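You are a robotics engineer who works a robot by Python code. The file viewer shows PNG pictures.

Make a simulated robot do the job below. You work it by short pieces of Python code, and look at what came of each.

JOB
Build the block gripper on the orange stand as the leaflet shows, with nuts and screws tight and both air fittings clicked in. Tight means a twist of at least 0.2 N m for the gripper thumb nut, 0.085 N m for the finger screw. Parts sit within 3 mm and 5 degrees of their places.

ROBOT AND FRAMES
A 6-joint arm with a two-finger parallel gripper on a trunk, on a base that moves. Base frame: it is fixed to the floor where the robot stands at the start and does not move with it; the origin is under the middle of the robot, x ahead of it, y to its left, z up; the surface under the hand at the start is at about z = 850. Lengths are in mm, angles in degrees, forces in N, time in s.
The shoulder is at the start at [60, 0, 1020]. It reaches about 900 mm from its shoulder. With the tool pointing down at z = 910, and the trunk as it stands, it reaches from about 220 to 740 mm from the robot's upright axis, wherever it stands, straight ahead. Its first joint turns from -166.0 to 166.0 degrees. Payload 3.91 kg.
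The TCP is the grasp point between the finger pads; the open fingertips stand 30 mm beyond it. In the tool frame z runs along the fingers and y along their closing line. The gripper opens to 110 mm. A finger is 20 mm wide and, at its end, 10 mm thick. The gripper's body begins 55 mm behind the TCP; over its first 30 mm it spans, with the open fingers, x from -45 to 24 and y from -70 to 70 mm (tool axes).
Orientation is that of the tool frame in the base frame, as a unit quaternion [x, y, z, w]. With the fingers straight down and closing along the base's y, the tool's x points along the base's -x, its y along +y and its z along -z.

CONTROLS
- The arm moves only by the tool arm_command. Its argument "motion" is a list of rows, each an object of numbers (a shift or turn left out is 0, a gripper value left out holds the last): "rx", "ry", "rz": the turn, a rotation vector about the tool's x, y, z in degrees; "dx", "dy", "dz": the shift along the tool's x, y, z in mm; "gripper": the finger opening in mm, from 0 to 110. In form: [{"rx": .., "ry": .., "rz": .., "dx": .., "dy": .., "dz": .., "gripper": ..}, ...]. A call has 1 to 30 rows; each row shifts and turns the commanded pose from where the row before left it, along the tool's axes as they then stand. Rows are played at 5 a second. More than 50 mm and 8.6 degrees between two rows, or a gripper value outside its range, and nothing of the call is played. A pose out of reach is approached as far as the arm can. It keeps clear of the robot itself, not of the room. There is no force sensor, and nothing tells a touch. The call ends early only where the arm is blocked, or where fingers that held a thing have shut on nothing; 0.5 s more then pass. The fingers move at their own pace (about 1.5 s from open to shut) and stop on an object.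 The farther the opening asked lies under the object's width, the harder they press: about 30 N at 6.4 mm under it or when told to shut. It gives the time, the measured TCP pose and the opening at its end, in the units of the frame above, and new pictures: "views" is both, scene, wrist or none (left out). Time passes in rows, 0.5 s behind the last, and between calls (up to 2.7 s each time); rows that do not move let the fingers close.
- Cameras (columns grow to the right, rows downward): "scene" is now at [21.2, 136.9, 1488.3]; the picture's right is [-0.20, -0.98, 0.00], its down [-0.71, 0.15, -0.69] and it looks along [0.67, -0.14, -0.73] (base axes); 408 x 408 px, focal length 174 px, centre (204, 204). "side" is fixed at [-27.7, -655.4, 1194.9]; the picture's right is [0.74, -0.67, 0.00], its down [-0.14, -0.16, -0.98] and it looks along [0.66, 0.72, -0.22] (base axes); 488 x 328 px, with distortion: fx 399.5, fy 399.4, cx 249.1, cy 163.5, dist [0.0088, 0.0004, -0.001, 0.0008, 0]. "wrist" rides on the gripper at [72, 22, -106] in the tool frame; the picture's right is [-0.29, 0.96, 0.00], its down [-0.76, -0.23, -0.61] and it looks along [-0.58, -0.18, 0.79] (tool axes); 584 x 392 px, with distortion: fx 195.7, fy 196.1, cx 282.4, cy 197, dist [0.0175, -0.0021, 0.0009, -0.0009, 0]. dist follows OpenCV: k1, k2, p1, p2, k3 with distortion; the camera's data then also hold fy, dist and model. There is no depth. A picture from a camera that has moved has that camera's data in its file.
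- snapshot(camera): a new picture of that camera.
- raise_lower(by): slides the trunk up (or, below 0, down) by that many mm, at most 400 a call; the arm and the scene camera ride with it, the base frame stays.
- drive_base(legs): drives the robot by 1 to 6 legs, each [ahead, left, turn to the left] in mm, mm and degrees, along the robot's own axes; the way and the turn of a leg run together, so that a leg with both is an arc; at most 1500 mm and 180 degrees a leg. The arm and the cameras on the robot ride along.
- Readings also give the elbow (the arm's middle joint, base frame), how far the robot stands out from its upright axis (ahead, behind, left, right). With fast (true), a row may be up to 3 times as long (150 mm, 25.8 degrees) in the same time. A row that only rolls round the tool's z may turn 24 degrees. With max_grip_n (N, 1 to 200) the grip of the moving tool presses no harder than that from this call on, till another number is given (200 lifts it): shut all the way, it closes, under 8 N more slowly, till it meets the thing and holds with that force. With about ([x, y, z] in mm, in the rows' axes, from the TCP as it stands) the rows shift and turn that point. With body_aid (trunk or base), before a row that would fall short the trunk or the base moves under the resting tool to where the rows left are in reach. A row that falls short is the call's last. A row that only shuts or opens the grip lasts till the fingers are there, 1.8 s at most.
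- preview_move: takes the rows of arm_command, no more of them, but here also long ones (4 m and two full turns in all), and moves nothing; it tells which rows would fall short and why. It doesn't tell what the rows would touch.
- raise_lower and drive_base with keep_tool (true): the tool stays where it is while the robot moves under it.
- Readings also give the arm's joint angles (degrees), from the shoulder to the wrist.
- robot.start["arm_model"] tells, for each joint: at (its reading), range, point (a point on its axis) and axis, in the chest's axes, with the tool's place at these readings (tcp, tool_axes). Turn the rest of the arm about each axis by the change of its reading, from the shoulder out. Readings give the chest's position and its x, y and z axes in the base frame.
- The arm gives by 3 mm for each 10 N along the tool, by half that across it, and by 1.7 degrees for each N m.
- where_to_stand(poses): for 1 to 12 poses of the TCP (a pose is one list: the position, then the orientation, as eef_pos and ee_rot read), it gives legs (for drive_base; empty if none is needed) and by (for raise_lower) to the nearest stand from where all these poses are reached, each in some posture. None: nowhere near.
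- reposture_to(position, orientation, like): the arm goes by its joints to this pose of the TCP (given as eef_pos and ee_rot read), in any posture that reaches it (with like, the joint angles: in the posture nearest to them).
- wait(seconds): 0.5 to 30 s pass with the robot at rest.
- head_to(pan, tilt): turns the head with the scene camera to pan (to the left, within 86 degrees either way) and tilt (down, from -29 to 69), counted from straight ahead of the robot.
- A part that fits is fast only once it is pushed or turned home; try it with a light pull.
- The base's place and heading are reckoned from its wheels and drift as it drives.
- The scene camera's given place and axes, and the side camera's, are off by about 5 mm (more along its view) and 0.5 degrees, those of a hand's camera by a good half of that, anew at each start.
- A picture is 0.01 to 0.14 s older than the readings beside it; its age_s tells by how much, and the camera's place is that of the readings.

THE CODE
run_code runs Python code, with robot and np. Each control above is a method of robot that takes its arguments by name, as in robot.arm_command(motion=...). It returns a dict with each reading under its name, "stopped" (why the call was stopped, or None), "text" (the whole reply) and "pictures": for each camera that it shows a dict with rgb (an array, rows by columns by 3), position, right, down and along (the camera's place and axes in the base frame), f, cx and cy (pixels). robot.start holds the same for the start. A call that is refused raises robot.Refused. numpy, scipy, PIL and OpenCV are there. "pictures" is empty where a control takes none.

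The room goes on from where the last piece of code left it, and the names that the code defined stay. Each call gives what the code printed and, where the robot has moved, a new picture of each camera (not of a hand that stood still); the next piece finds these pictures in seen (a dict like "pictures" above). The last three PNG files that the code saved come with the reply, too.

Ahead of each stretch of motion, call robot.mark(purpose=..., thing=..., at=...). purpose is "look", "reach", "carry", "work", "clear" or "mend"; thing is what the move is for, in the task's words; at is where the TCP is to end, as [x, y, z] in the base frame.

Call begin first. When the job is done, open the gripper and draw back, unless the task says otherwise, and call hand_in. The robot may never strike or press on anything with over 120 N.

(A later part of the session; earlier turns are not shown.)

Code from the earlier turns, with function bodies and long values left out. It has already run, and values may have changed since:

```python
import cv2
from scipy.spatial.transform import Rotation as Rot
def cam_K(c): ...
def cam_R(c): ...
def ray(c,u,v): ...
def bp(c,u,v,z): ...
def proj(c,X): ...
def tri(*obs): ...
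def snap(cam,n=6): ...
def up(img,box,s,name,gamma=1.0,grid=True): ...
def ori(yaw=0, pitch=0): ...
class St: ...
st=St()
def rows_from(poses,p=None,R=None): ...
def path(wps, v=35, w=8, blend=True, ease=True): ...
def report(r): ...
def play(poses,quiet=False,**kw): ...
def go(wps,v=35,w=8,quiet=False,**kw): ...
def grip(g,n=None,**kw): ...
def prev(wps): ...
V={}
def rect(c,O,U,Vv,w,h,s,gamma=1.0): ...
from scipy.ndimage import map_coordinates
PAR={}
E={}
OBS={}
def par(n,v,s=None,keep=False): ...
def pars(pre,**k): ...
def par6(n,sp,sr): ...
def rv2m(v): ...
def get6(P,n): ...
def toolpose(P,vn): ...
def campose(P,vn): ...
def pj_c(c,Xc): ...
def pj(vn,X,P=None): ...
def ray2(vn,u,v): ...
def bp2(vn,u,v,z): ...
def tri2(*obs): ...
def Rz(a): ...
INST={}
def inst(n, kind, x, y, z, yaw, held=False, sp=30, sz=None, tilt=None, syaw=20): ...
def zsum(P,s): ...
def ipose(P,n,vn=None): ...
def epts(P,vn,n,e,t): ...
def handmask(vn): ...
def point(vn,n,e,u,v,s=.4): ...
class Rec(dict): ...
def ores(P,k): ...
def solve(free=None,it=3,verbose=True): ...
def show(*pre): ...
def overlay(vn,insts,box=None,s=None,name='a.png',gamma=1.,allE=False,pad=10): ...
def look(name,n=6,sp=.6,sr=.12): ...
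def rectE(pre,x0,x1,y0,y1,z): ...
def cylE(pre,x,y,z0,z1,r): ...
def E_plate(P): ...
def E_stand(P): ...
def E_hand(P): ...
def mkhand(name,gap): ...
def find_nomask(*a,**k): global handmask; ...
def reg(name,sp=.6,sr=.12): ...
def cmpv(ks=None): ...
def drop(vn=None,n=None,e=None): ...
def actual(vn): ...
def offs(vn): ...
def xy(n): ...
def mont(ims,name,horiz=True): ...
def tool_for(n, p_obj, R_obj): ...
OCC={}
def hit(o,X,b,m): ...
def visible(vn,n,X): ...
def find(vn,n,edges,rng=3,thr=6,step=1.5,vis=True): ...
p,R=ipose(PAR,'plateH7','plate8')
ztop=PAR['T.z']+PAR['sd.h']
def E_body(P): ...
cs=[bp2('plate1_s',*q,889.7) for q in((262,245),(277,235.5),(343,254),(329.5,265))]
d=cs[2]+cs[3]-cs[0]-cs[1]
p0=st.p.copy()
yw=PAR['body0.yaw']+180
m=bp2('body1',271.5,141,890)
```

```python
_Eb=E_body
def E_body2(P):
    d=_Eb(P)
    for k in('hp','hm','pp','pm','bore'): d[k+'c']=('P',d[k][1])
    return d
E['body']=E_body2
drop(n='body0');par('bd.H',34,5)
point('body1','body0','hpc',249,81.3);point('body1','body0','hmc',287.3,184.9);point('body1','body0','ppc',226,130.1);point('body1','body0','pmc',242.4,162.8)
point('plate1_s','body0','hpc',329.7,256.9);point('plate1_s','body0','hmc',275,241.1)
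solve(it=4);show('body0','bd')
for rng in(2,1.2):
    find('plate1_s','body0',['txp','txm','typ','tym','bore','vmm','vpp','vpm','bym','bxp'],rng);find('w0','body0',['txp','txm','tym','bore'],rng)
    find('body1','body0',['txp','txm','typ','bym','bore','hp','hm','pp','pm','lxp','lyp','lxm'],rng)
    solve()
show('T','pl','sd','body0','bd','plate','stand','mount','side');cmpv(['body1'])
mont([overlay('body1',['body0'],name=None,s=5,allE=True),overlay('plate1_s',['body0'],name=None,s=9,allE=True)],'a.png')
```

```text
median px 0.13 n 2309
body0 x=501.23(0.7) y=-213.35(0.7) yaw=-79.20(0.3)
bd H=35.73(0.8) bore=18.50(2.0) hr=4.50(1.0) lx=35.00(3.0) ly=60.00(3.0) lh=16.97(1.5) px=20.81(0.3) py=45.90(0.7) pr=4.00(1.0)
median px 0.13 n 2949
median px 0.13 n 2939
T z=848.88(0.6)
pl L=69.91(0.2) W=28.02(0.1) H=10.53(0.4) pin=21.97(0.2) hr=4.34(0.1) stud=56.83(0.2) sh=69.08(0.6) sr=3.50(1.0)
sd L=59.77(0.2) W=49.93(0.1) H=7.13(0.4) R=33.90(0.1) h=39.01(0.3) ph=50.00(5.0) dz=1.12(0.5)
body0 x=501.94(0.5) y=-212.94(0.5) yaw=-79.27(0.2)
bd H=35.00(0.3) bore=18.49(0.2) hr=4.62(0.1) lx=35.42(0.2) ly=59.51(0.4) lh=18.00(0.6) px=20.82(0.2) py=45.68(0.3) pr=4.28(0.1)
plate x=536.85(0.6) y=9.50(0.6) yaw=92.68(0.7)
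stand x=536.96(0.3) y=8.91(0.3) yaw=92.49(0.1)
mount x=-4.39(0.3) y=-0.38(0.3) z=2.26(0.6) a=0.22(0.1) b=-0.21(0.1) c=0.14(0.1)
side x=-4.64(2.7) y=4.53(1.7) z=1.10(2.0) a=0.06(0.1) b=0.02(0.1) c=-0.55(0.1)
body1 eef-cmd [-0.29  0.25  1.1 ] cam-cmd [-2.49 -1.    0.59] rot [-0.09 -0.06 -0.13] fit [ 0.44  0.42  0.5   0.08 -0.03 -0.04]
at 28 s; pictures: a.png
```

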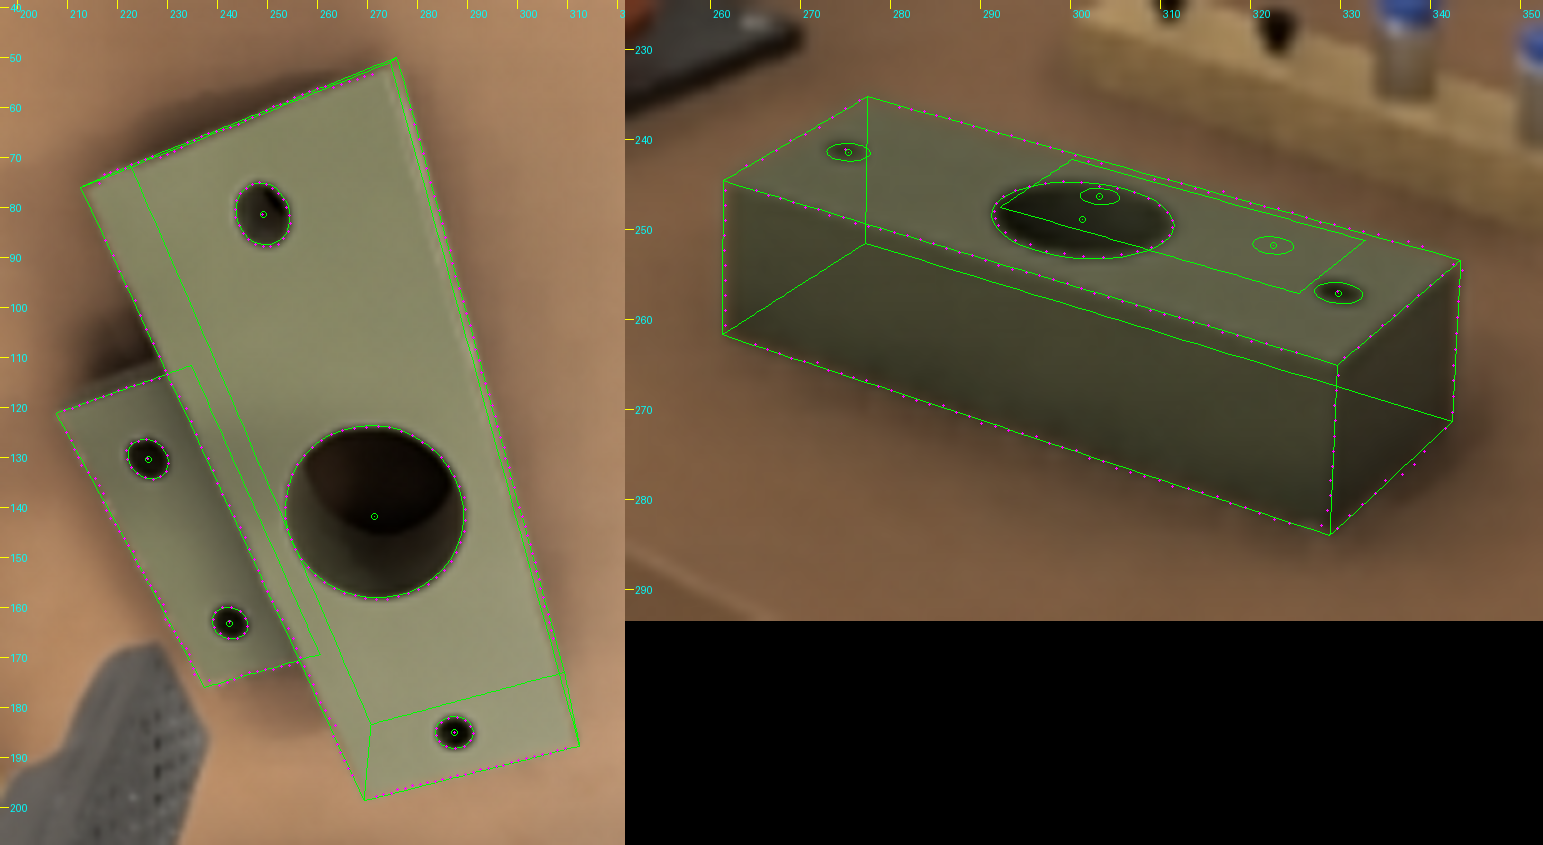

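```python
o=offs('body1');yw=PAR['body0.yaw']+180;tg=np.r_[xy('body0'),898.6]
go([(tg-o+[0,0,30],ori(yw),72),(tg-o,ori(yw),72)],v=22)
grip(0)
look('body2')
robot.mark(purpose='carry',thing='green body onto the studs',at=[537,9,949])
go([(st.p+[0,0,12],st.R)],v=8)
look('body3')
for k in '23':
    n='bodyH'+k;inst(n,'body',0,0,-49.7,180,held=True,sp=3,sz=3,tilt=3,syaw=1)
    for rng in(5,2,1.2):
        find('body'+k,n,['txp','typ','tym','bore','hp','lxp','lyp'],rng);solve([n])
    show(n)
cmpv(['body2','body3'])
mont([overlay('body'+k,['bodyH'+k],box=(140,0,360,240),name=None,s=3.5,allE=True) for k in '23'],'a.png')
```

```text
t 28.8 pos [505.0, -212.4, 897.9] err [ 1.01 -0.04  0.39] rot err [-0.   -0.   -0.02] gap 71.9 J [26.8, 24.1, 0.0, 111.5, -0.2, 44.4, -127.1]  
t 30.0 pos [504.9, -211.4, 898.6] err [0.91 0.96 1.09] rot err [-0.   -0.   -0.02] gap 56.0 J [26.9, 23.9, 0.0, 111.7, -0.2, 44.3, -127.1]  
t 30.9 pos [505.8, -211.8, 909.7] err [1.81 0.56 0.19] rot err [-0.09  0.07 -0.02] gap 56.0 J [26.8, 22.3, 0.0, 111.1, -0.2, 46.6, -127.1]  
median px 0.28 n 229
median px 0.21 n 232
median px 0.21 n 228
bodyH2 x=-0.69(0.2) y=0.61(0.2) yaw=180.16(0.1) z=-48.46(0.3) ta=0.91(0.3) tb=0.03(0.3)
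median px 0.29 n 230
median px 0.21 n 233
median px 0.21 n 231
bodyH3 x=-0.59(0.2) y=0.85(0.2) yaw=180.20(0.1) z=-48.30(0.3) ta=1.27(0.3) tb=-0.15(0.3)
body2 eef-cmd [0.91 0.96 1.09] cam-cmd [-0.66  0.34 -0.01] rot [-0.23  0.01 -0.22] fit [0. 0. 0. 0. 0. 0.]
body3 eef-cmd [1.81 0.56 0.19] cam-cmd [-0.27  0.7  -0.11] rot [-0.14  0.18 -0.3 ] fit [0. 0. 0. 0. 0. 0.]
at 31 s; pictures: scene, wrist, side, a.png
```

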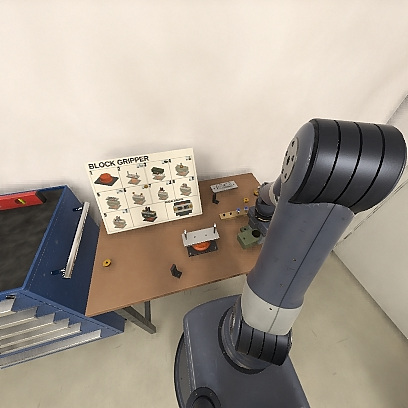

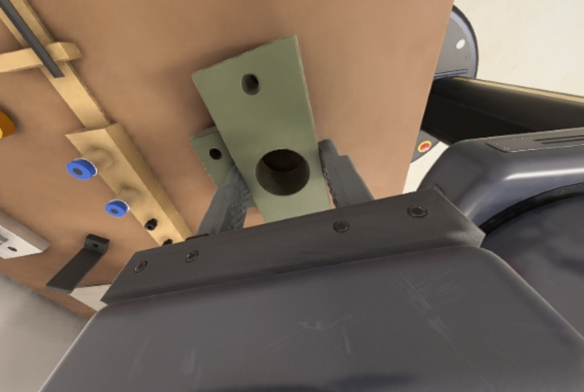

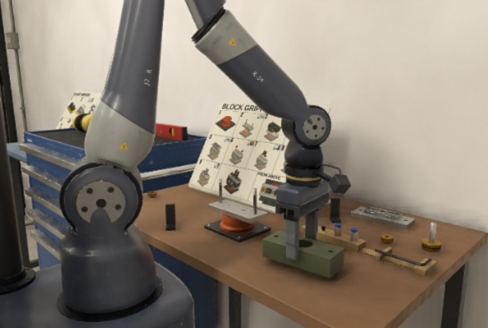

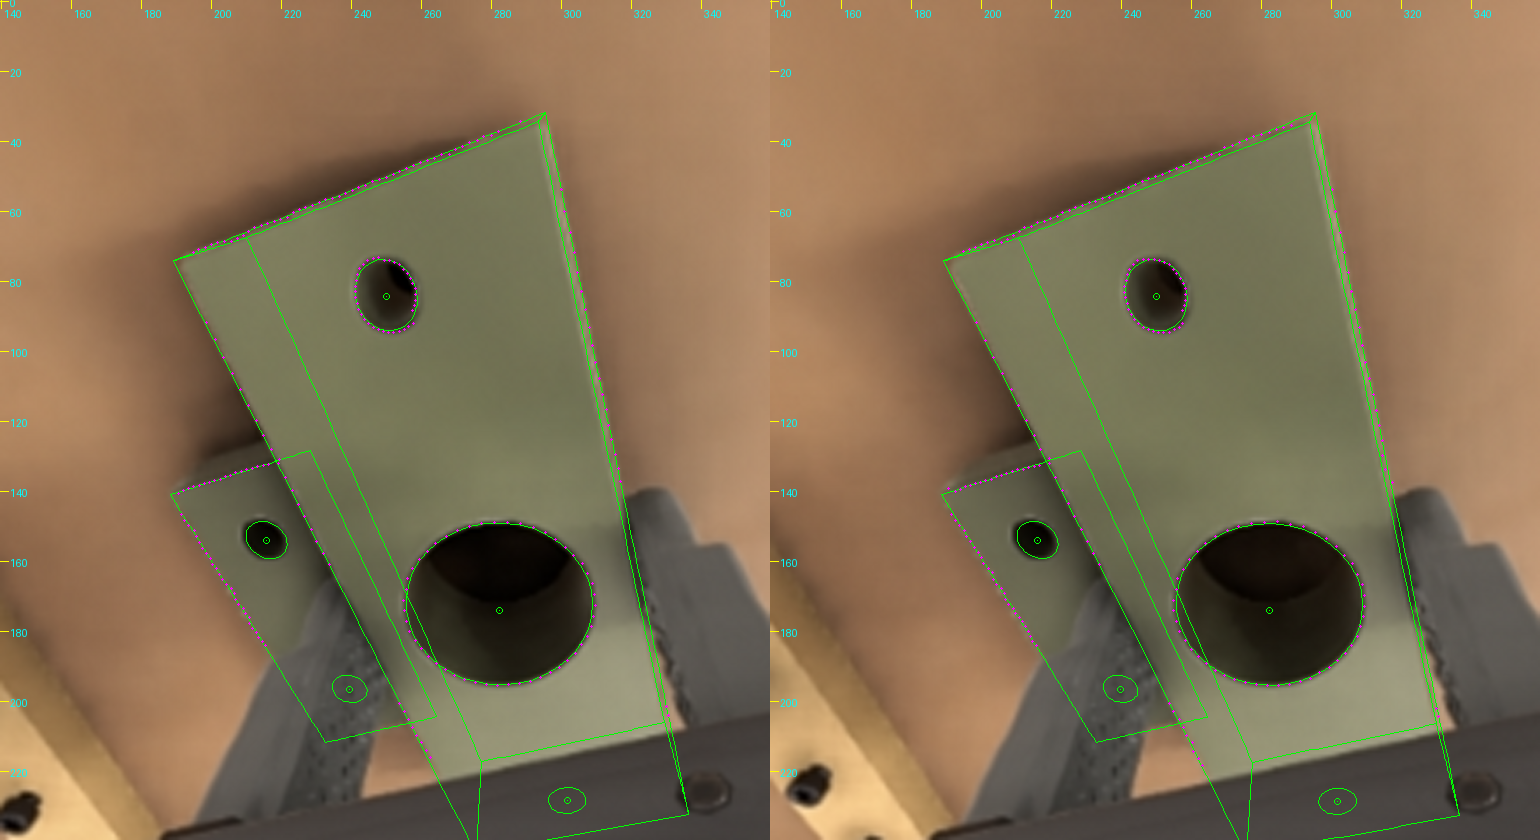

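```python
drop(n='bodyH2');drop(n='bodyH3');inst('bodyH','body',0,0,-49,180,held=True,sp=3,sz=3,tilt=.4,syaw=.3)
for rng in(3,1.2):
    find('body3','bodyH',['txp','typ','bym','bore','hp','lxp','lyp','pp'],rng);solve(['bodyH'])
    find('body2','body0',['txp','typ','bym','bore','hp','lxp','lyp','pp'],rng);solve(['v_body2'])
V['body3']['occ']=['bodyH'];find('body3_s','bodyH',['txp','txm','tym','vmm','vpp','bym','bxp'],1.5)
solve();show('bodyH','bd','plate');cmpv(['body2','body3'])
zp=PAR['T.z']+PAR['sd.h']+PAR['sd.dz'];zb=zp+PAR['pl.H'];zs=zp+PAR['pl.sh'];print(zp,zb,zs)
tp,tR=tool_for('bodyH',np.r_[xy('plate'),zs+7],Rz(PAR['plate.yaw']));print(tp)
p0=st.p.copy()
go([(p0+[0,3,14],ori(90)),([510,-185,950],ori(20)),([522,-135,1012],ori(-35)),(tp+[0,-8,6],ori(-84)),(tp,tR)],v=18,w=7.5)
look('body4');V['body4']['occ']=['bodyH','plate','stand']
cmpv(['body4'])
overlay('body4',['bodyH','plate','stand'],name='a.png',s=4,allE=True);overlay('body4_s',['bodyH','plate'],name='b.png',allE=True)
```

```text
median px 0.36 n 234
median px 0.33 n 231
median px 0.31 n 234
median px 0.29 n 229
median px 0.15 n 3518
bodyH x=-0.49(0.3) y=0.18(0.2) yaw=180.22(0.1) z=-48.89(0.6) ta=0.18(0.2) tb=-0.19(0.2)
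bd H=34.98(0.2) bore=18.64(0.1) hr=4.72(0.1) lx=35.46(0.1) ly=59.43(0.3) lh=17.31(0.4) px=21.01(0.1) py=46.01(0.2) pr=4.41(0.1)
plate x=536.85(0.6) y=9.53(0.6) yaw=92.71(0.7)
body2 eef-cmd [0.91 0.96 1.09] cam-cmd [-0.66  0.34 -0.01] rot [-0.23  0.01 -0.22] fit [-0.89  0.07  0.18  0.03 -0.02  0.03]
body3 eef-cmd [1.81 0.56 0.19] cam-cmd [-0.27  0.7  -0.11] rot [-0.14  0.18 -0.3 ] fit [ 0.26 -0.37 -0.35  0.02 -0.03 -0.02]
889.2224535758875 899.6909819179708 957.9852145425713
[ 536.86    8.88 1013.87]
t 37.6 pos [537.1, 9.1, 1013.9] err [0.24 0.22 0.03] rot err [-0.1  -0.26  0.26] gap 56.0 J [-11.8, 11.3, 0.0, 102.6, 0.1, 66.0, 99.1]  
body4 eef-cmd [0.24 0.22 0.03] cam-cmd [0.35 0.62 0.18] rot [-0.17 -0.28  0.21] fit [0. 0. 0. 0. 0. 0.]
at 38 s; pictures: scene, wrist, side, a.png, b.png
```

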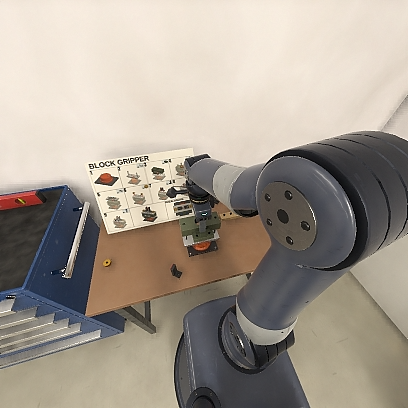

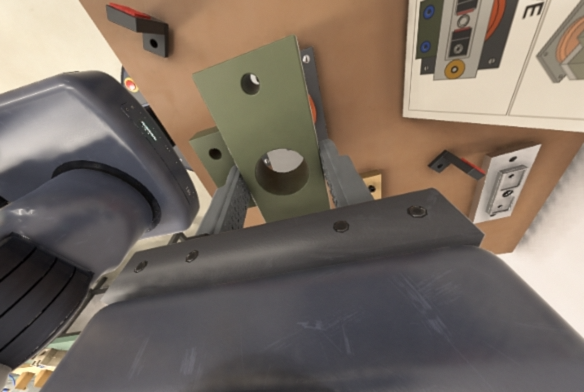

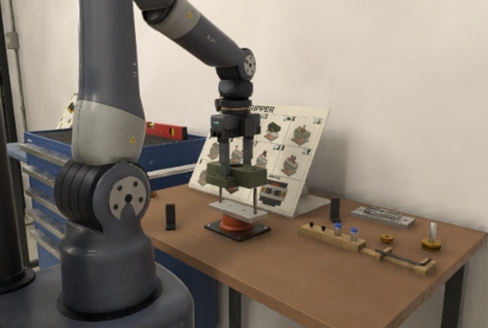

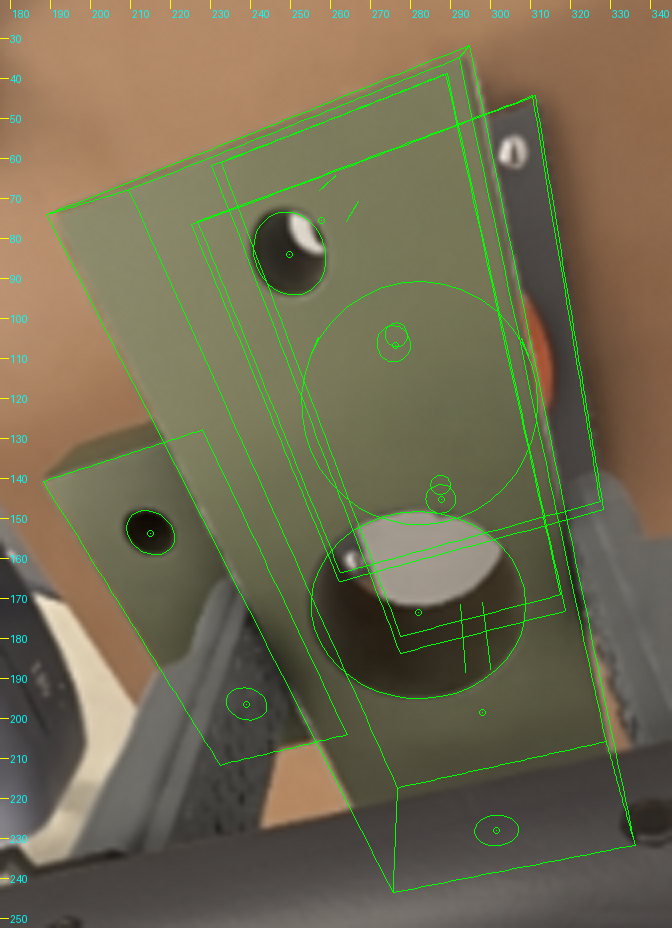

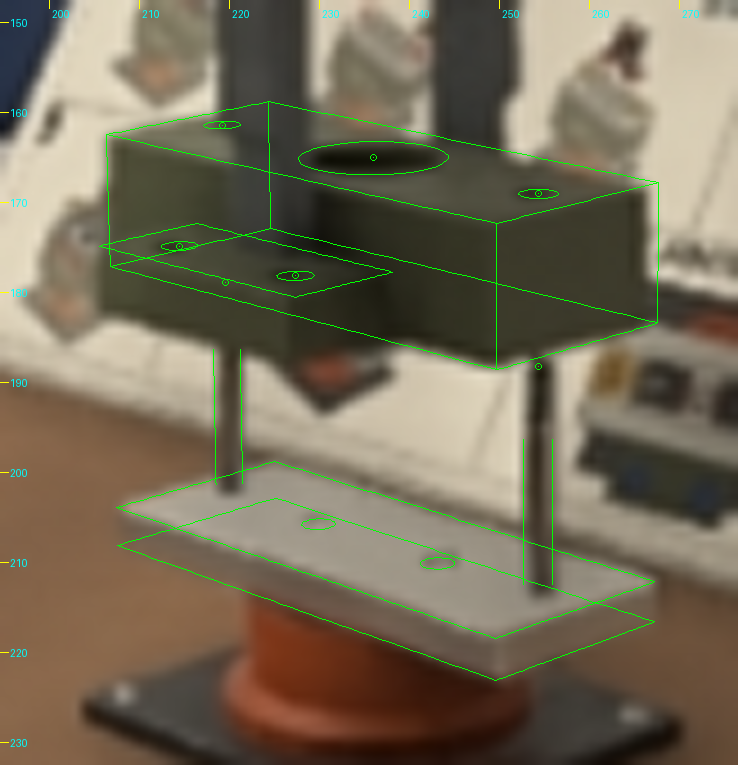

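```python
from scipy.ndimage import spline_filter
GAM=2.2
def find(vn,n,edges,rng=3,thr=6,step=1.5,vis=True,key0=None):
    c=V[vn];m=handmask(vn) if not n.startswith('hand') else np.zeros(c['rgb'].shape[:2],np.uint8);H,W=m.shape
    if c.get('gam')!=GAM:
        img=cv2.GaussianBlur(((c['rgb']/255.)**GAM).astype(np.float32),(0,0),.5);c['spl']=[spline_filter(img[...,k],3,mode='nearest',output=np.float32) for k in range(3)];c['gam']=GAM
    for e in edges:
        t0,t1=0,1
        if not isinstance(e,str): e,t0,t1=e
        g=E[INST[n]['kind']](PAR)[e]
        if g[0]!='C' and (t0,t1)==(0,1): t0,t1=.06,.94
        tt=np.linspace(t0,t1,40);L=np.linalg.norm(np.diff(pj(vn,epts(PAR,vn,n,e,tt)),axis=0),axis=1).sum()
        t=np.linspace(t0,t1,int(np.clip(L/step,5,50)));X=epts(PAR,vn,n,e,t)
        uv=pj(vn,X);d=pj(vn,epts(PAR,vn,n,e,t+1e-4))-uv;d/=np.linalg.norm(d,axis=1)[:,None];nr=np.stack([-d[:,1],d[:,0]],1)
        s=np.arange(-rng-.5,rng+.51,.1);Q=uv[:,None]+s[None,:,None]*nr[:,None]
        I=np.stack([map_coordinates(c['spl'][k],[Q[...,1].clip(0,H-1),Q[...,0].clip(0,W-1)],order=3,mode='nearest',prefilter=False) for k in range(3)],-1)
        I=I*(255/GAM)*np.maximum(I.mean(1,keepdims=True),.004)**(1/GAM-1)
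        G=np.linalg.norm(I[:,10:]-I[:,:-10],axis=-1);s2=s[5:-5]
        pk=np.zeros_like(G);pk[:,1:-1]=(G[:,1:-1]>=G[:,2:])&(G[:,1:-1]>=G[:,:-2])
        Sx=G*pk*np.exp(-.5*(s2/rng)**2);j=Sx.argmax(1);q=uv+s2[j][:,None]*nr
        ok=(Sx.max(1)>thr)&(q[:,0]>2)&(q[:,0]<W-3)&(q[:,1]>2)&(q[:,1]<H-3)
        qi=np.clip(np.round(q).astype(int),0,[W-1,H-1]);ui=np.clip(np.round(uv).astype(int),0,[W-1,H-1]);ok&=(m[qi[:,1],qi[:,0]]==0)&(m[ui[:,1],ui[:,0]]==0)
        if vis and not n.startswith('hand'): ok&=visible(vn,n,X)
        key=key0 or (vn,n,e,round(t0,2))
        if ok.sum()>=2: OBS[key]=dict(t=t[ok],uv=q[ok],n=nr[ok],w=np.sqrt(min(1,4/ok.sum()))/.4)
        else: OBS.pop(key,None)
def refind(rng=1.5):
    for k in list(OBS):
        o=OBS[k]
        if 'fn' in o or np.ptp(o['t'])==0: continue
        find(k[0],k[1],[(k[2],o['t'].min(),o['t'].max()-1e-6)],rng,key0=k)
def stats():
    for nm,f in(('wrist',lambda k:not k[0].endswith('_s')),('side',lambda k:k[0].endswith('_s'))):
        print(nm,np.round(np.mean(np.minimum(1,np.abs(np.concatenate([ores(PAR,k)/OBS[k]['w'] for k in OBS if f(k) and 'fn' not in OBS[k]])))),3),end=' ')
    print()
for rng in(2,1.2):
    find('body4','bodyH',['txp','typ','bore','hp','lxp','lyp','pp'],1.2);find('body4','stand',['top','tym','txp'],rng)
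    find('body4_s','bodyH',['vmm','vpp','bxm','txm'],2);find('body4_s','plate',['txm','typ','tym','txp','sml','smr','spl','spr'],1.2)
    find('body4','plate',[('typ',.17,.3)],rng,vis=False)
    solve(['v_body4'])
import copy
sv=(copy.deepcopy(OBS),dict(PAR))
for GAM in(1.0,1.6,2.2):
    OBS.clear();OBS.update(copy.deepcopy(sv[0]));PAR.update(sv[1]);refind();solve();print(GAM);stats();show('T','pl','bd','hd','mount','plate','stand')
    p,R=ipose(PAR,'bodyH','body4');print(p-np.r_[xy('plate'),0],Rot.from_matrix(R).as_euler('xyz',degrees=True))
```

```text
median px 0.3 n 315
median px 0.3 n 313
median px 0.15 n 4503
1.0
wrist 0.226 side 0.187 
T z=849.13(0.6)
pl L=69.80(0.1) W=27.90(0.1) H=10.62(0.4) pin=21.93(0.2) hr=4.32(0.2) stud=56.67(0.1) sh=68.89(0.6) sr=3.50(1.0)
bd H=34.98(0.3) bore=18.63(0.1) hr=4.77(0.1) lx=35.44(0.1) ly=59.29(0.3) lh=17.37(0.5) px=20.95(0.1) py=45.95(0.2) pr=4.43(0.1)
hd w=9.70(0.1) tip=30.02(0.3) g=0.44(0.2)
mount x=-4.48(0.3) y=-0.23(0.3) z=2.32(0.6) a=0.29(0.1) b=-0.15(0.1) c=0.14(0.1)
plate x=536.94(0.6) y=9.38(0.6) yaw=92.75(0.6)
stand x=537.04(0.3) y=8.83(0.3) yaw=92.53(0.1)
[ -0.47   1.45 964.9 ] [-0.07  0.07 92.72]
median px 0.15 n 4505
1.6
wrist 0.221 side 0.18 
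T z=849.11(0.6)
pl L=69.72(0.1) W=27.83(0.1) H=10.73(0.4) pin=21.93(0.2) hr=4.55(0.2) stud=56.67(0.1) sh=69.00(0.6) sr=3.50(1.0)
bd H=35.13(0.3) bore=18.74(0.1) hr=4.87(0.1) lx=35.37(0.1) ly=59.33(0.3) lh=17.47(0.5) px=20.92(0.1) py=45.97(0.2) pr=4.62(0.1)
hd w=9.74(0.1) tip=30.02(0.3) g=0.43(0.2)
mount x=-4.48(0.3) y=-0.28(0.3) z=2.19(0.6) a=0.27(0.1) b=-0.14(0.1) c=0.12(0.1)
plate x=536.94(0.6) y=9.38(0.6) yaw=92.75(0.6)
stand x=537.03(0.3) y=8.85(0.3) yaw=92.56(0.1)
[ -0.46   1.56 964.79] [-0.07 -0.   92.76]
median px 0.15 n 4504
2.2
wrist 0.225 side 0.181 
T z=849.07(0.6)
pl L=69.65(0.1) W=27.76(0.1) H=10.90(0.4) pin=21.95(0.2) hr=4.69(0.2) stud=56.66(0.1) sh=69.17(0.6) sr=3.50(1.0)
bd H=35.27(0.3) bore=18.82(0.1) hr=4.94(0.1) lx=35.33(0.1) ly=59.30(0.3) lh=17.63(0.5) px=20.91(0.1) py=45.92(0.2) pr=4.73(0.1)
hd w=9.78(0.1) tip=30.01(0.3) g=0.42(0.2)
mount x=-4.49(0.3) y=-0.30(0.3) z=2.10(0.6) a=0.26(0.1) b=-0.14(0.1) c=0.12(0.1)
plate x=536.95(0.6) y=9.36(0.6) yaw=92.73(0.6)
stand x=537.02(0.3) y=8.86(0.3) yaw=92.57(0.1)
[ -0.42   1.68 964.76] [-0.06 -0.07 92.78]
at 38 s; pictures: none, as the robot has not moved
```

```python
GAM=1.6;OBS.clear();OBS.update(copy.deepcopy(sv[0]));PAR.update(sv[1]);refind();solve()
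p0=st.p.copy();d=np.array([.45,-1.6,0])
go([(p0+d+[0,0,-4],st.R),(p0+d+[0,0,-14],st.R)],v=5)
look('body5');V['body5']['occ']=['bodyH','plate','stand'];cmpv(['body5'])
def same(a,b,box):
    x0,y0,x1,y1=box;f=lambda n:cv2.cvtColor(V[n]['rgb'],cv2.COLOR_RGB2GRAY).astype(np.float32)[y0:y1,x0:x1]
    w=np.eye(2,3,dtype=np.float32);cc,w=cv2.findTransformECC(f(a),f(b),w,cv2.MOTION_TRANSLATION);return np.round(w[:,2],2),round(cc,3)
print(same('body4','body5',(200,140,228,166)))
mont([overlay('body5',['bodyH'],name=None,s=3,allE=True),overlay('body5_s',['bodyH','plate'],name=None,s=9,allE=True)],'a.png')
```

```text
median px 0.15 n 4505
t 38.6 pos [538.0, 9.4, 999.4] err [ 0.69  2.12 -0.47] rot err [-0.18 -0.18  0.26] gap 56.0 J [-11.6, 12.6, 0.0, 103.9, 0.1, 63.5, 98.9]  
body5 eef-cmd [ 0.69  2.12 -0.47] cam-cmd [-0.12  0.33 -0.21] rot [-0.16 -0.21  0.21] fit [0. 0. 0. 0. 0. 0.]
(array([ 0.01, -0.  ], dtype=float32), 0.999)
at 39 s; pictures: scene, wrist, side, a.png
```

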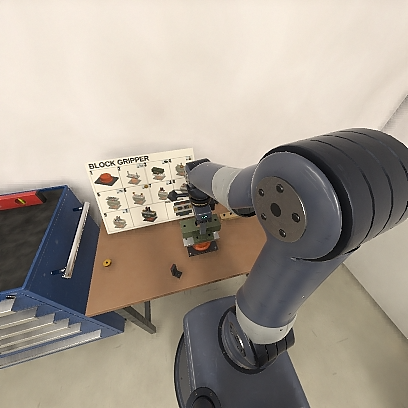

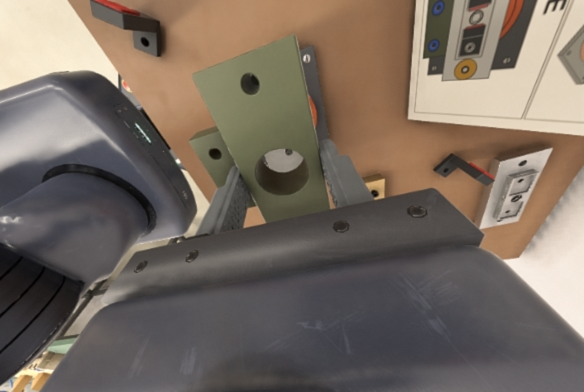

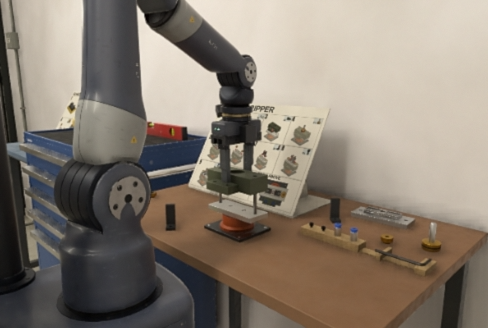

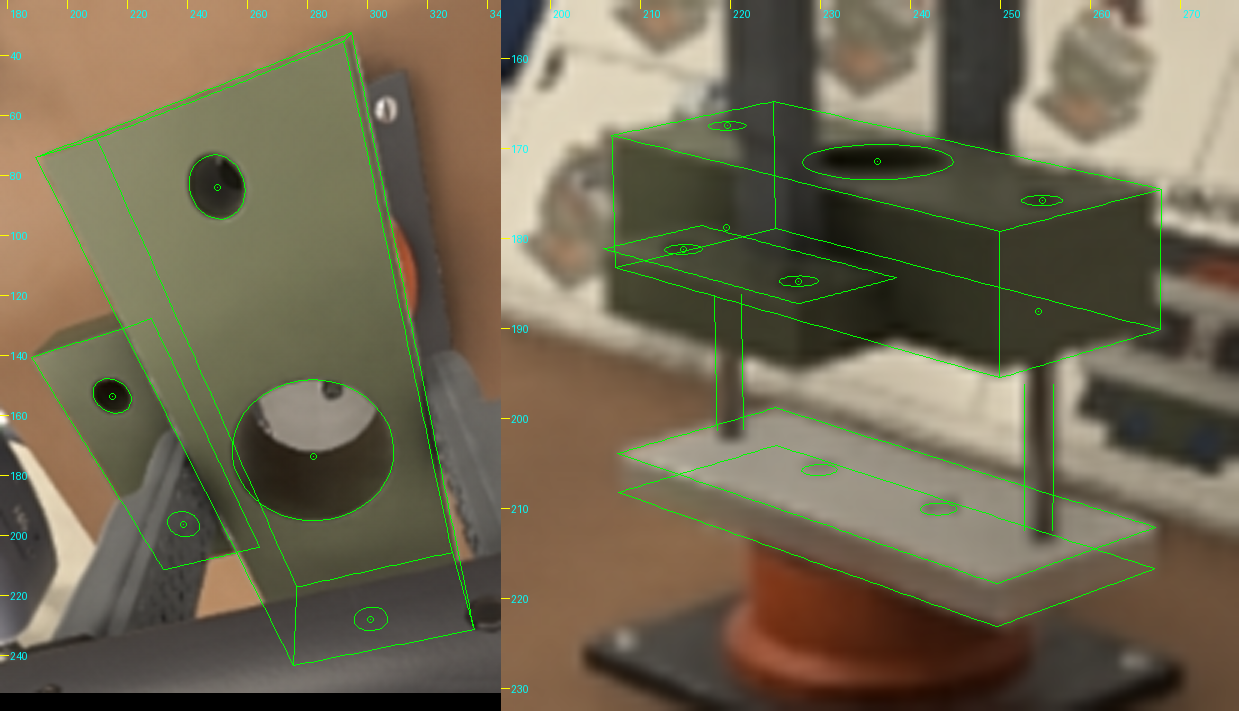

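```python
go([(st.p+[0,0,-52],st.R)],v=10)
look('body6');V['body6']['occ']=['bodyH','plate','stand']
for rng in(2.5,1.2):
    find('body6','stand',['top','tym','txp'],rng);find('body6_s','bodyH',['vmm','vpp','txm','typ'],1.5);solve(['v_body6'])
cmpv(['body6']);print(same('body4','body6',(200,140,228,166)),ipose(PAR,'bodyH','body6')[0])
mont([overlay('body6',['bodyH','plate'],name=None,s=3,allE=True),overlay('body6_s',['bodyH','plate'],name=None,s=9,allE=True)],'a.png')
mont([up(V['plate1']['rgb'],(10,235,90,305),10,None),up(V['plate1_s']['rgb'],(370,210,450,280),10,None)],'b.png')
```

```text
t 40.1 pos [538.0, 9.2, 950.2] err [0.69 1.92 2.33] rot err [-0.1  -0.26  0.02] gap 56.0 J [-11.7, 17.7, 0.0, 108.0, 0.1, 54.2, 99.3]  
median px 0.58 n 78
median px 0.18 n 59
body6 eef-cmd [0.69 1.92 2.33] cam-cmd [0.68 0.78 3.33] rot [-0.18 -0.17 -0.04] fit [-0.47  1.14 -0.67  0.09  0.02 -0.01]
(array([0.09, 0.03], dtype=float32), 0.995) [537.33  10.04 901.49]
at 40 s; pictures: scene, wrist, side, a.png, b.png
```

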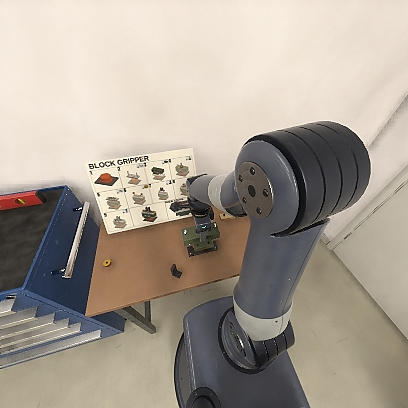

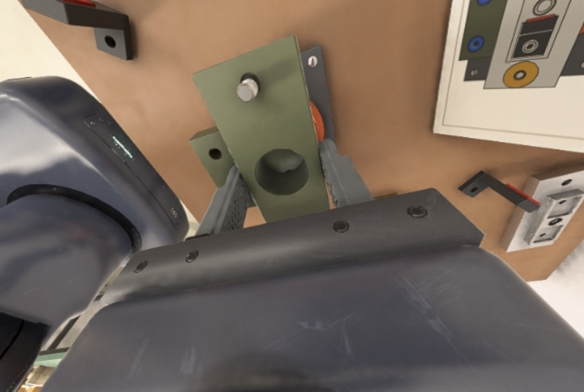

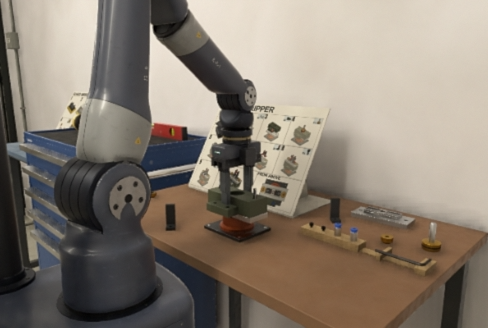

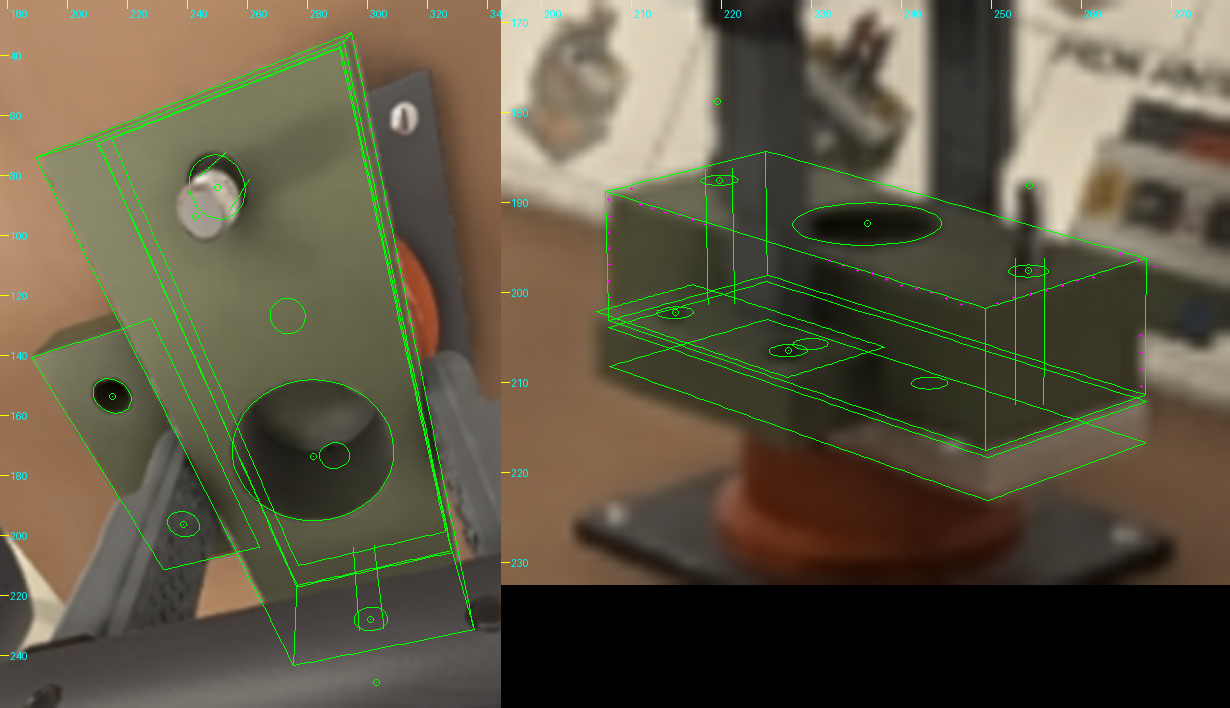

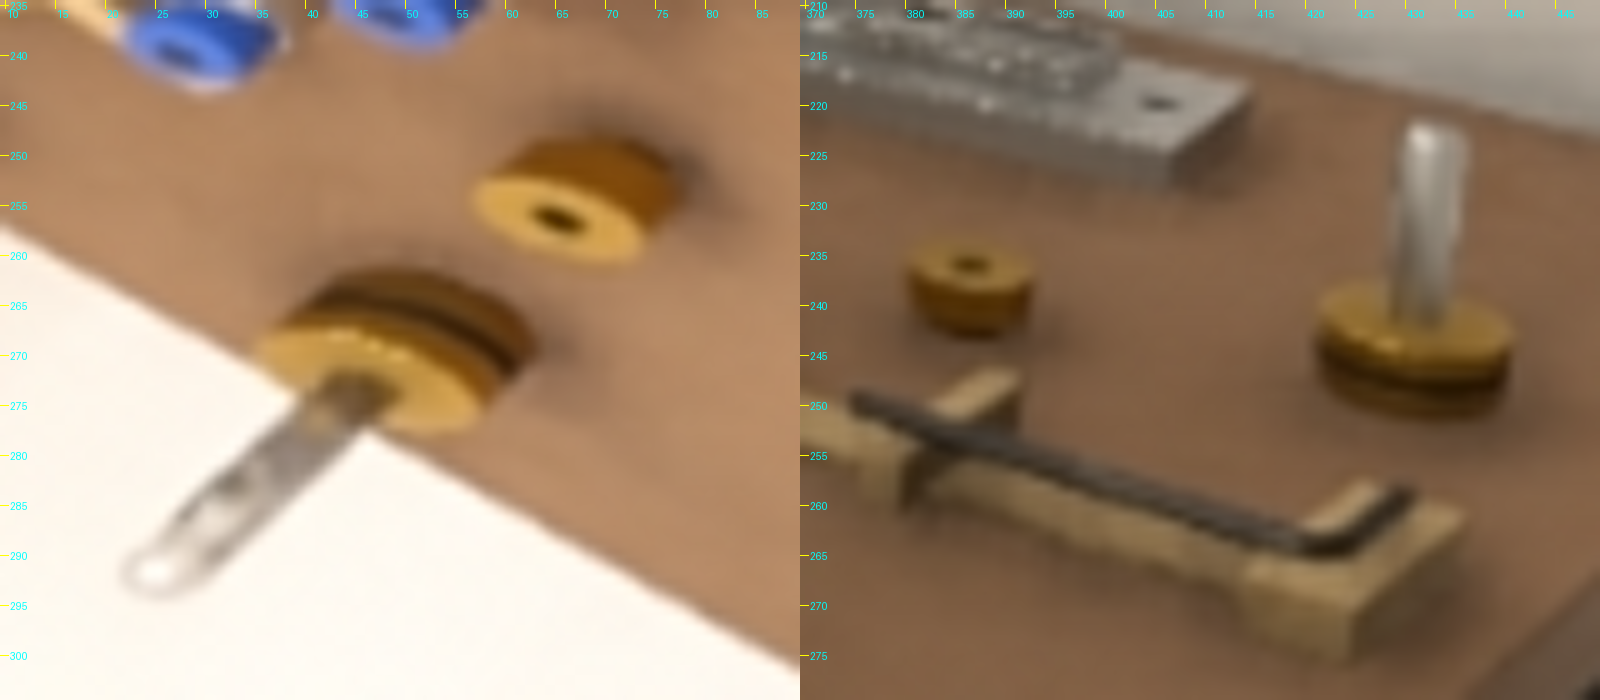

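```python
print(tri2(('plate1',25,291.7),('plate1_s',433,222.3)),tri2(('plate1',46.5,272.3),('plate1_s',431,241.8)))
print(tri2(('plate1',65.3,256.5),('plate1_s',386.5,236),('body1',56,112.7)))
pars('ps',R=(17.5,1.5),h=(14,3),r=(6,1),H=(54,4))
def E_pis(P):
    d={'top':('C',(0,0,P['ps.h']),P['ps.R']),'bot':('C',(0,0,0),P['ps.R']),'tip':('P',(0,0,P['ps.H']))}
    d.update(cylE('r',0,0,P['ps.h'],P['ps.H']-3,P['ps.r']));d.update(cylE('c',0,0,1,P['ps.h'],P['ps.R']));return d
E['piston']=E_pis;OCC['piston']=lambda P:[('cyl',0,0,0,P['ps.h'],P['ps.R']),('cyl',0,0,0,P['ps.H'],P['ps.r'])]
m=bp2('plate1_s',431,241.8,863);print(m);inst('piston0','piston',m[0],m[1],'T.z',0,syaw=.01)
robot.mark(purpose='clear',thing='green body',at=[537,9,1000])
p0=st.p.copy();play([(p0+[0,0,2],st.R,66)])
robot.mark(purpose='reach',thing='piston',at=[float(m[0]),float(m[1]),919])
go([(p0+[0,0,50],st.R,66),(p0+[50,-70,62],ori(-80),55),([m[0],m[1]+5,975],ori(-60),34),([m[0],m[1],952],ori(-60),34)],v=42)
look('pis1');cmpv(['pis1'])
overlay('pis1',['piston0'],name='a.png',s=8,allE=True)
```

```text
(array([ 757.25, -339.79,  902.95]), [array([-0.2,  0.3]), array([-0.5,  1.2])]) (array([ 758.26, -340.02,  862.94]), [array([-0.,  0.]), array([-0.1,  0.2])])
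(array([ 721.54, -262.11,  862.86]), [array([0. , 0.2]), array([-0.2, -0.2]), array([ 0.4, -0.3])])
[ 759.17 -339.8   863.  ]
t 40.8 pos [538.4, 9.0, 949.9] err [1.09 1.72 0.03] rot err [-0.18 -0.18  0.02] gap 65.7 J [-11.6, 17.7, 0.0, 108.0, 0.1, 54.2, 99.2]  
t 44.5 pos [760.6, -340.0, 950.8] err [ 1.43 -0.2  -1.2 ] rot err [ 0.  0. -0.] gap 33.7 J [26.9, 57.7, 0.0, 41.4, 0.0, 80.9, 33.2]  
pis1 eef-cmd [ 1.43 -0.2  -1.2 ] cam-cmd [ 0.56 -0.6  -1.55] rot [ 0.04 -0.01 -0.06] fit [0. 0. 0. 0. 0. 0.]
at 45 s; pictures: scene, wrist, side, a.png
```

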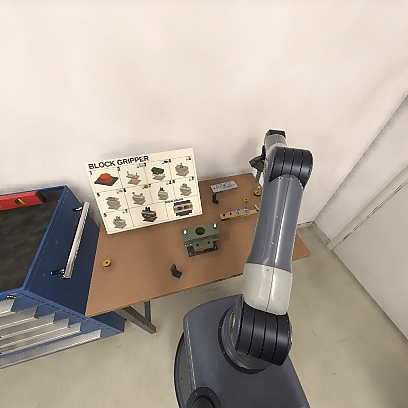

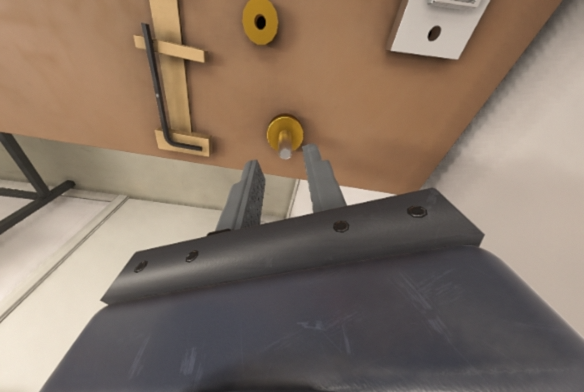

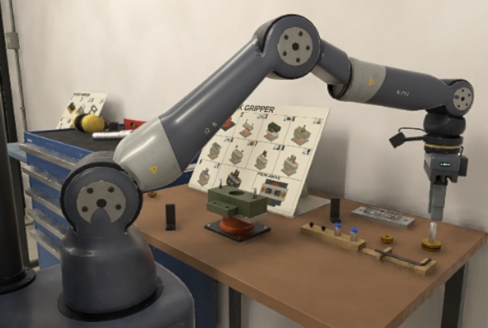

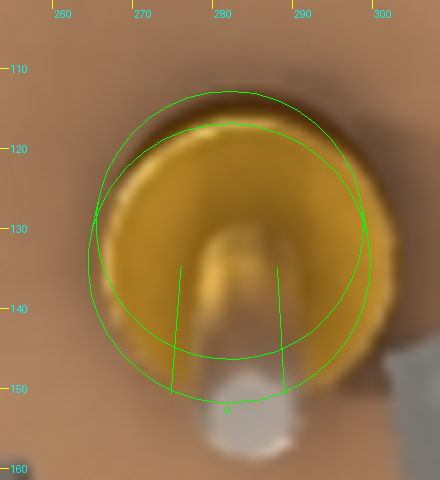

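```python
m=bp2('pis1',284.8,134.2,863);PAR['piston0.x'],PAR['piston0.y']=m[:2]
par('T2.z',849,1.2);INST['piston0']['z']='T2.z'
pars('nt',R=(13,1),H=(13,3),r=(3.8,1))
E['nut']=lambda P:{'top':('C',(0,0,P['nt.H']),P['nt.R']),'hole':('C',(0,0,P['nt.H']),P['nt.r']),'c':('P',(0,0,P['nt.H'])),**cylE('c',0,0,P['nt.H']-7,P['nt.H'],P['nt.R'])}
OCC['nut']=lambda P:[('cyl',0,0,4,P['nt.H'],P['nt.R'])]
inst('nutB0','nut',722,-262,'T2.z',0,syaw=.01)
point('pis1','piston0','tip',284.8,153.5);point('plate1','piston0','tip',25,291.7,.7);point('plate1_s','piston0','tip',433,223,.7)
point('plate1','nutB0','c',65.3,256.5);point('plate1_s','nutB0','c',386.5,236);point('body1','nutB0','c',56,112.7);point('pis1','nutB0','c',260,21.5,1)
solve()
for rng in(2,1.2):
    find('pis1','piston0',['top'],rng);find('plate1','piston0',['top'],rng);find('plate1_s','piston0',['top','cl','cr','rl','rr'],rng)
    for v in('pis1','body1','plate1'): find(v,'nutB0',['top'],rng)
    solve()
show('T','T2','ps','nt','piston0','nutB0','mount','side');cmpv(['pis1','body1','plate1'])
mont([overlay('pis1',['piston0'],name=None,s=8,allE=True),overlay('pis1',['nutB0'],name=None,s=8,allE=True),overlay('plate1_s',['nutB0','piston0'],name=None,s=8,allE=True)],'a.png')
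up(V['pis1']['rgb'],(110,0,240,170),6,'b.png')
mont([up(V['body4']['rgb'],(460,130,560,235),8,None),up(V['body6']['rgb'],(490,155,584,260),8,None)],'c.png')
```

```text
median px 0.15 n 4578
median px 0.15 n 4819
median px 0.15 n 4822
T z=849.33(0.6)
T2 z=849.11(1.0)
ps R=18.06(0.2) h=14.28(1.2) r=5.36(0.3) H=54.51(1.3)
nt R=12.83(0.1) H=13.15(1.1) r=3.80(1.0)
piston0 x=760.72(0.6) y=-339.36(0.6) yaw=0.00(0.0)
nutB0 x=723.55(0.5) y=-261.89(0.4) yaw=-0.00(0.0)
mount x=-4.27(0.3) y=-0.50(0.2) z=1.96(0.5) a=0.26(0.1) b=-0.12(0.1) c=-0.02(0.1)
side x=-1.06(1.6) y=2.51(1.3) z=0.64(1.7) a=0.12(0.1) b=0.02(0.1) c=-0.32(0.1)
pis1 eef-cmd [ 1.43 -0.2  -1.2 ] cam-cmd [ 0.56 -0.6  -1.55] rot [ 0.04 -0.01 -0.06] fit [-0.6  -0.04  0.07 -0.01  0.03  0.03]
body1 eef-cmd [-0.29  0.25  1.1 ] cam-cmd [-2.49 -1.    0.59] rot [-0.09 -0.06 -0.13] fit [ 1.03  0.44  0.53  0.06 -0.06 -0.13]
plate1 eef-cmd [-0.5  3.   0.6] cam-cmd [-1.08  1.31  0.8 ] rot [ 0.03  0.23 -0.14] fit [0.07 0.73 0.08 0.03 0.05 0.11]
at 45 s; pictures: a.png, b.png, c.png
```

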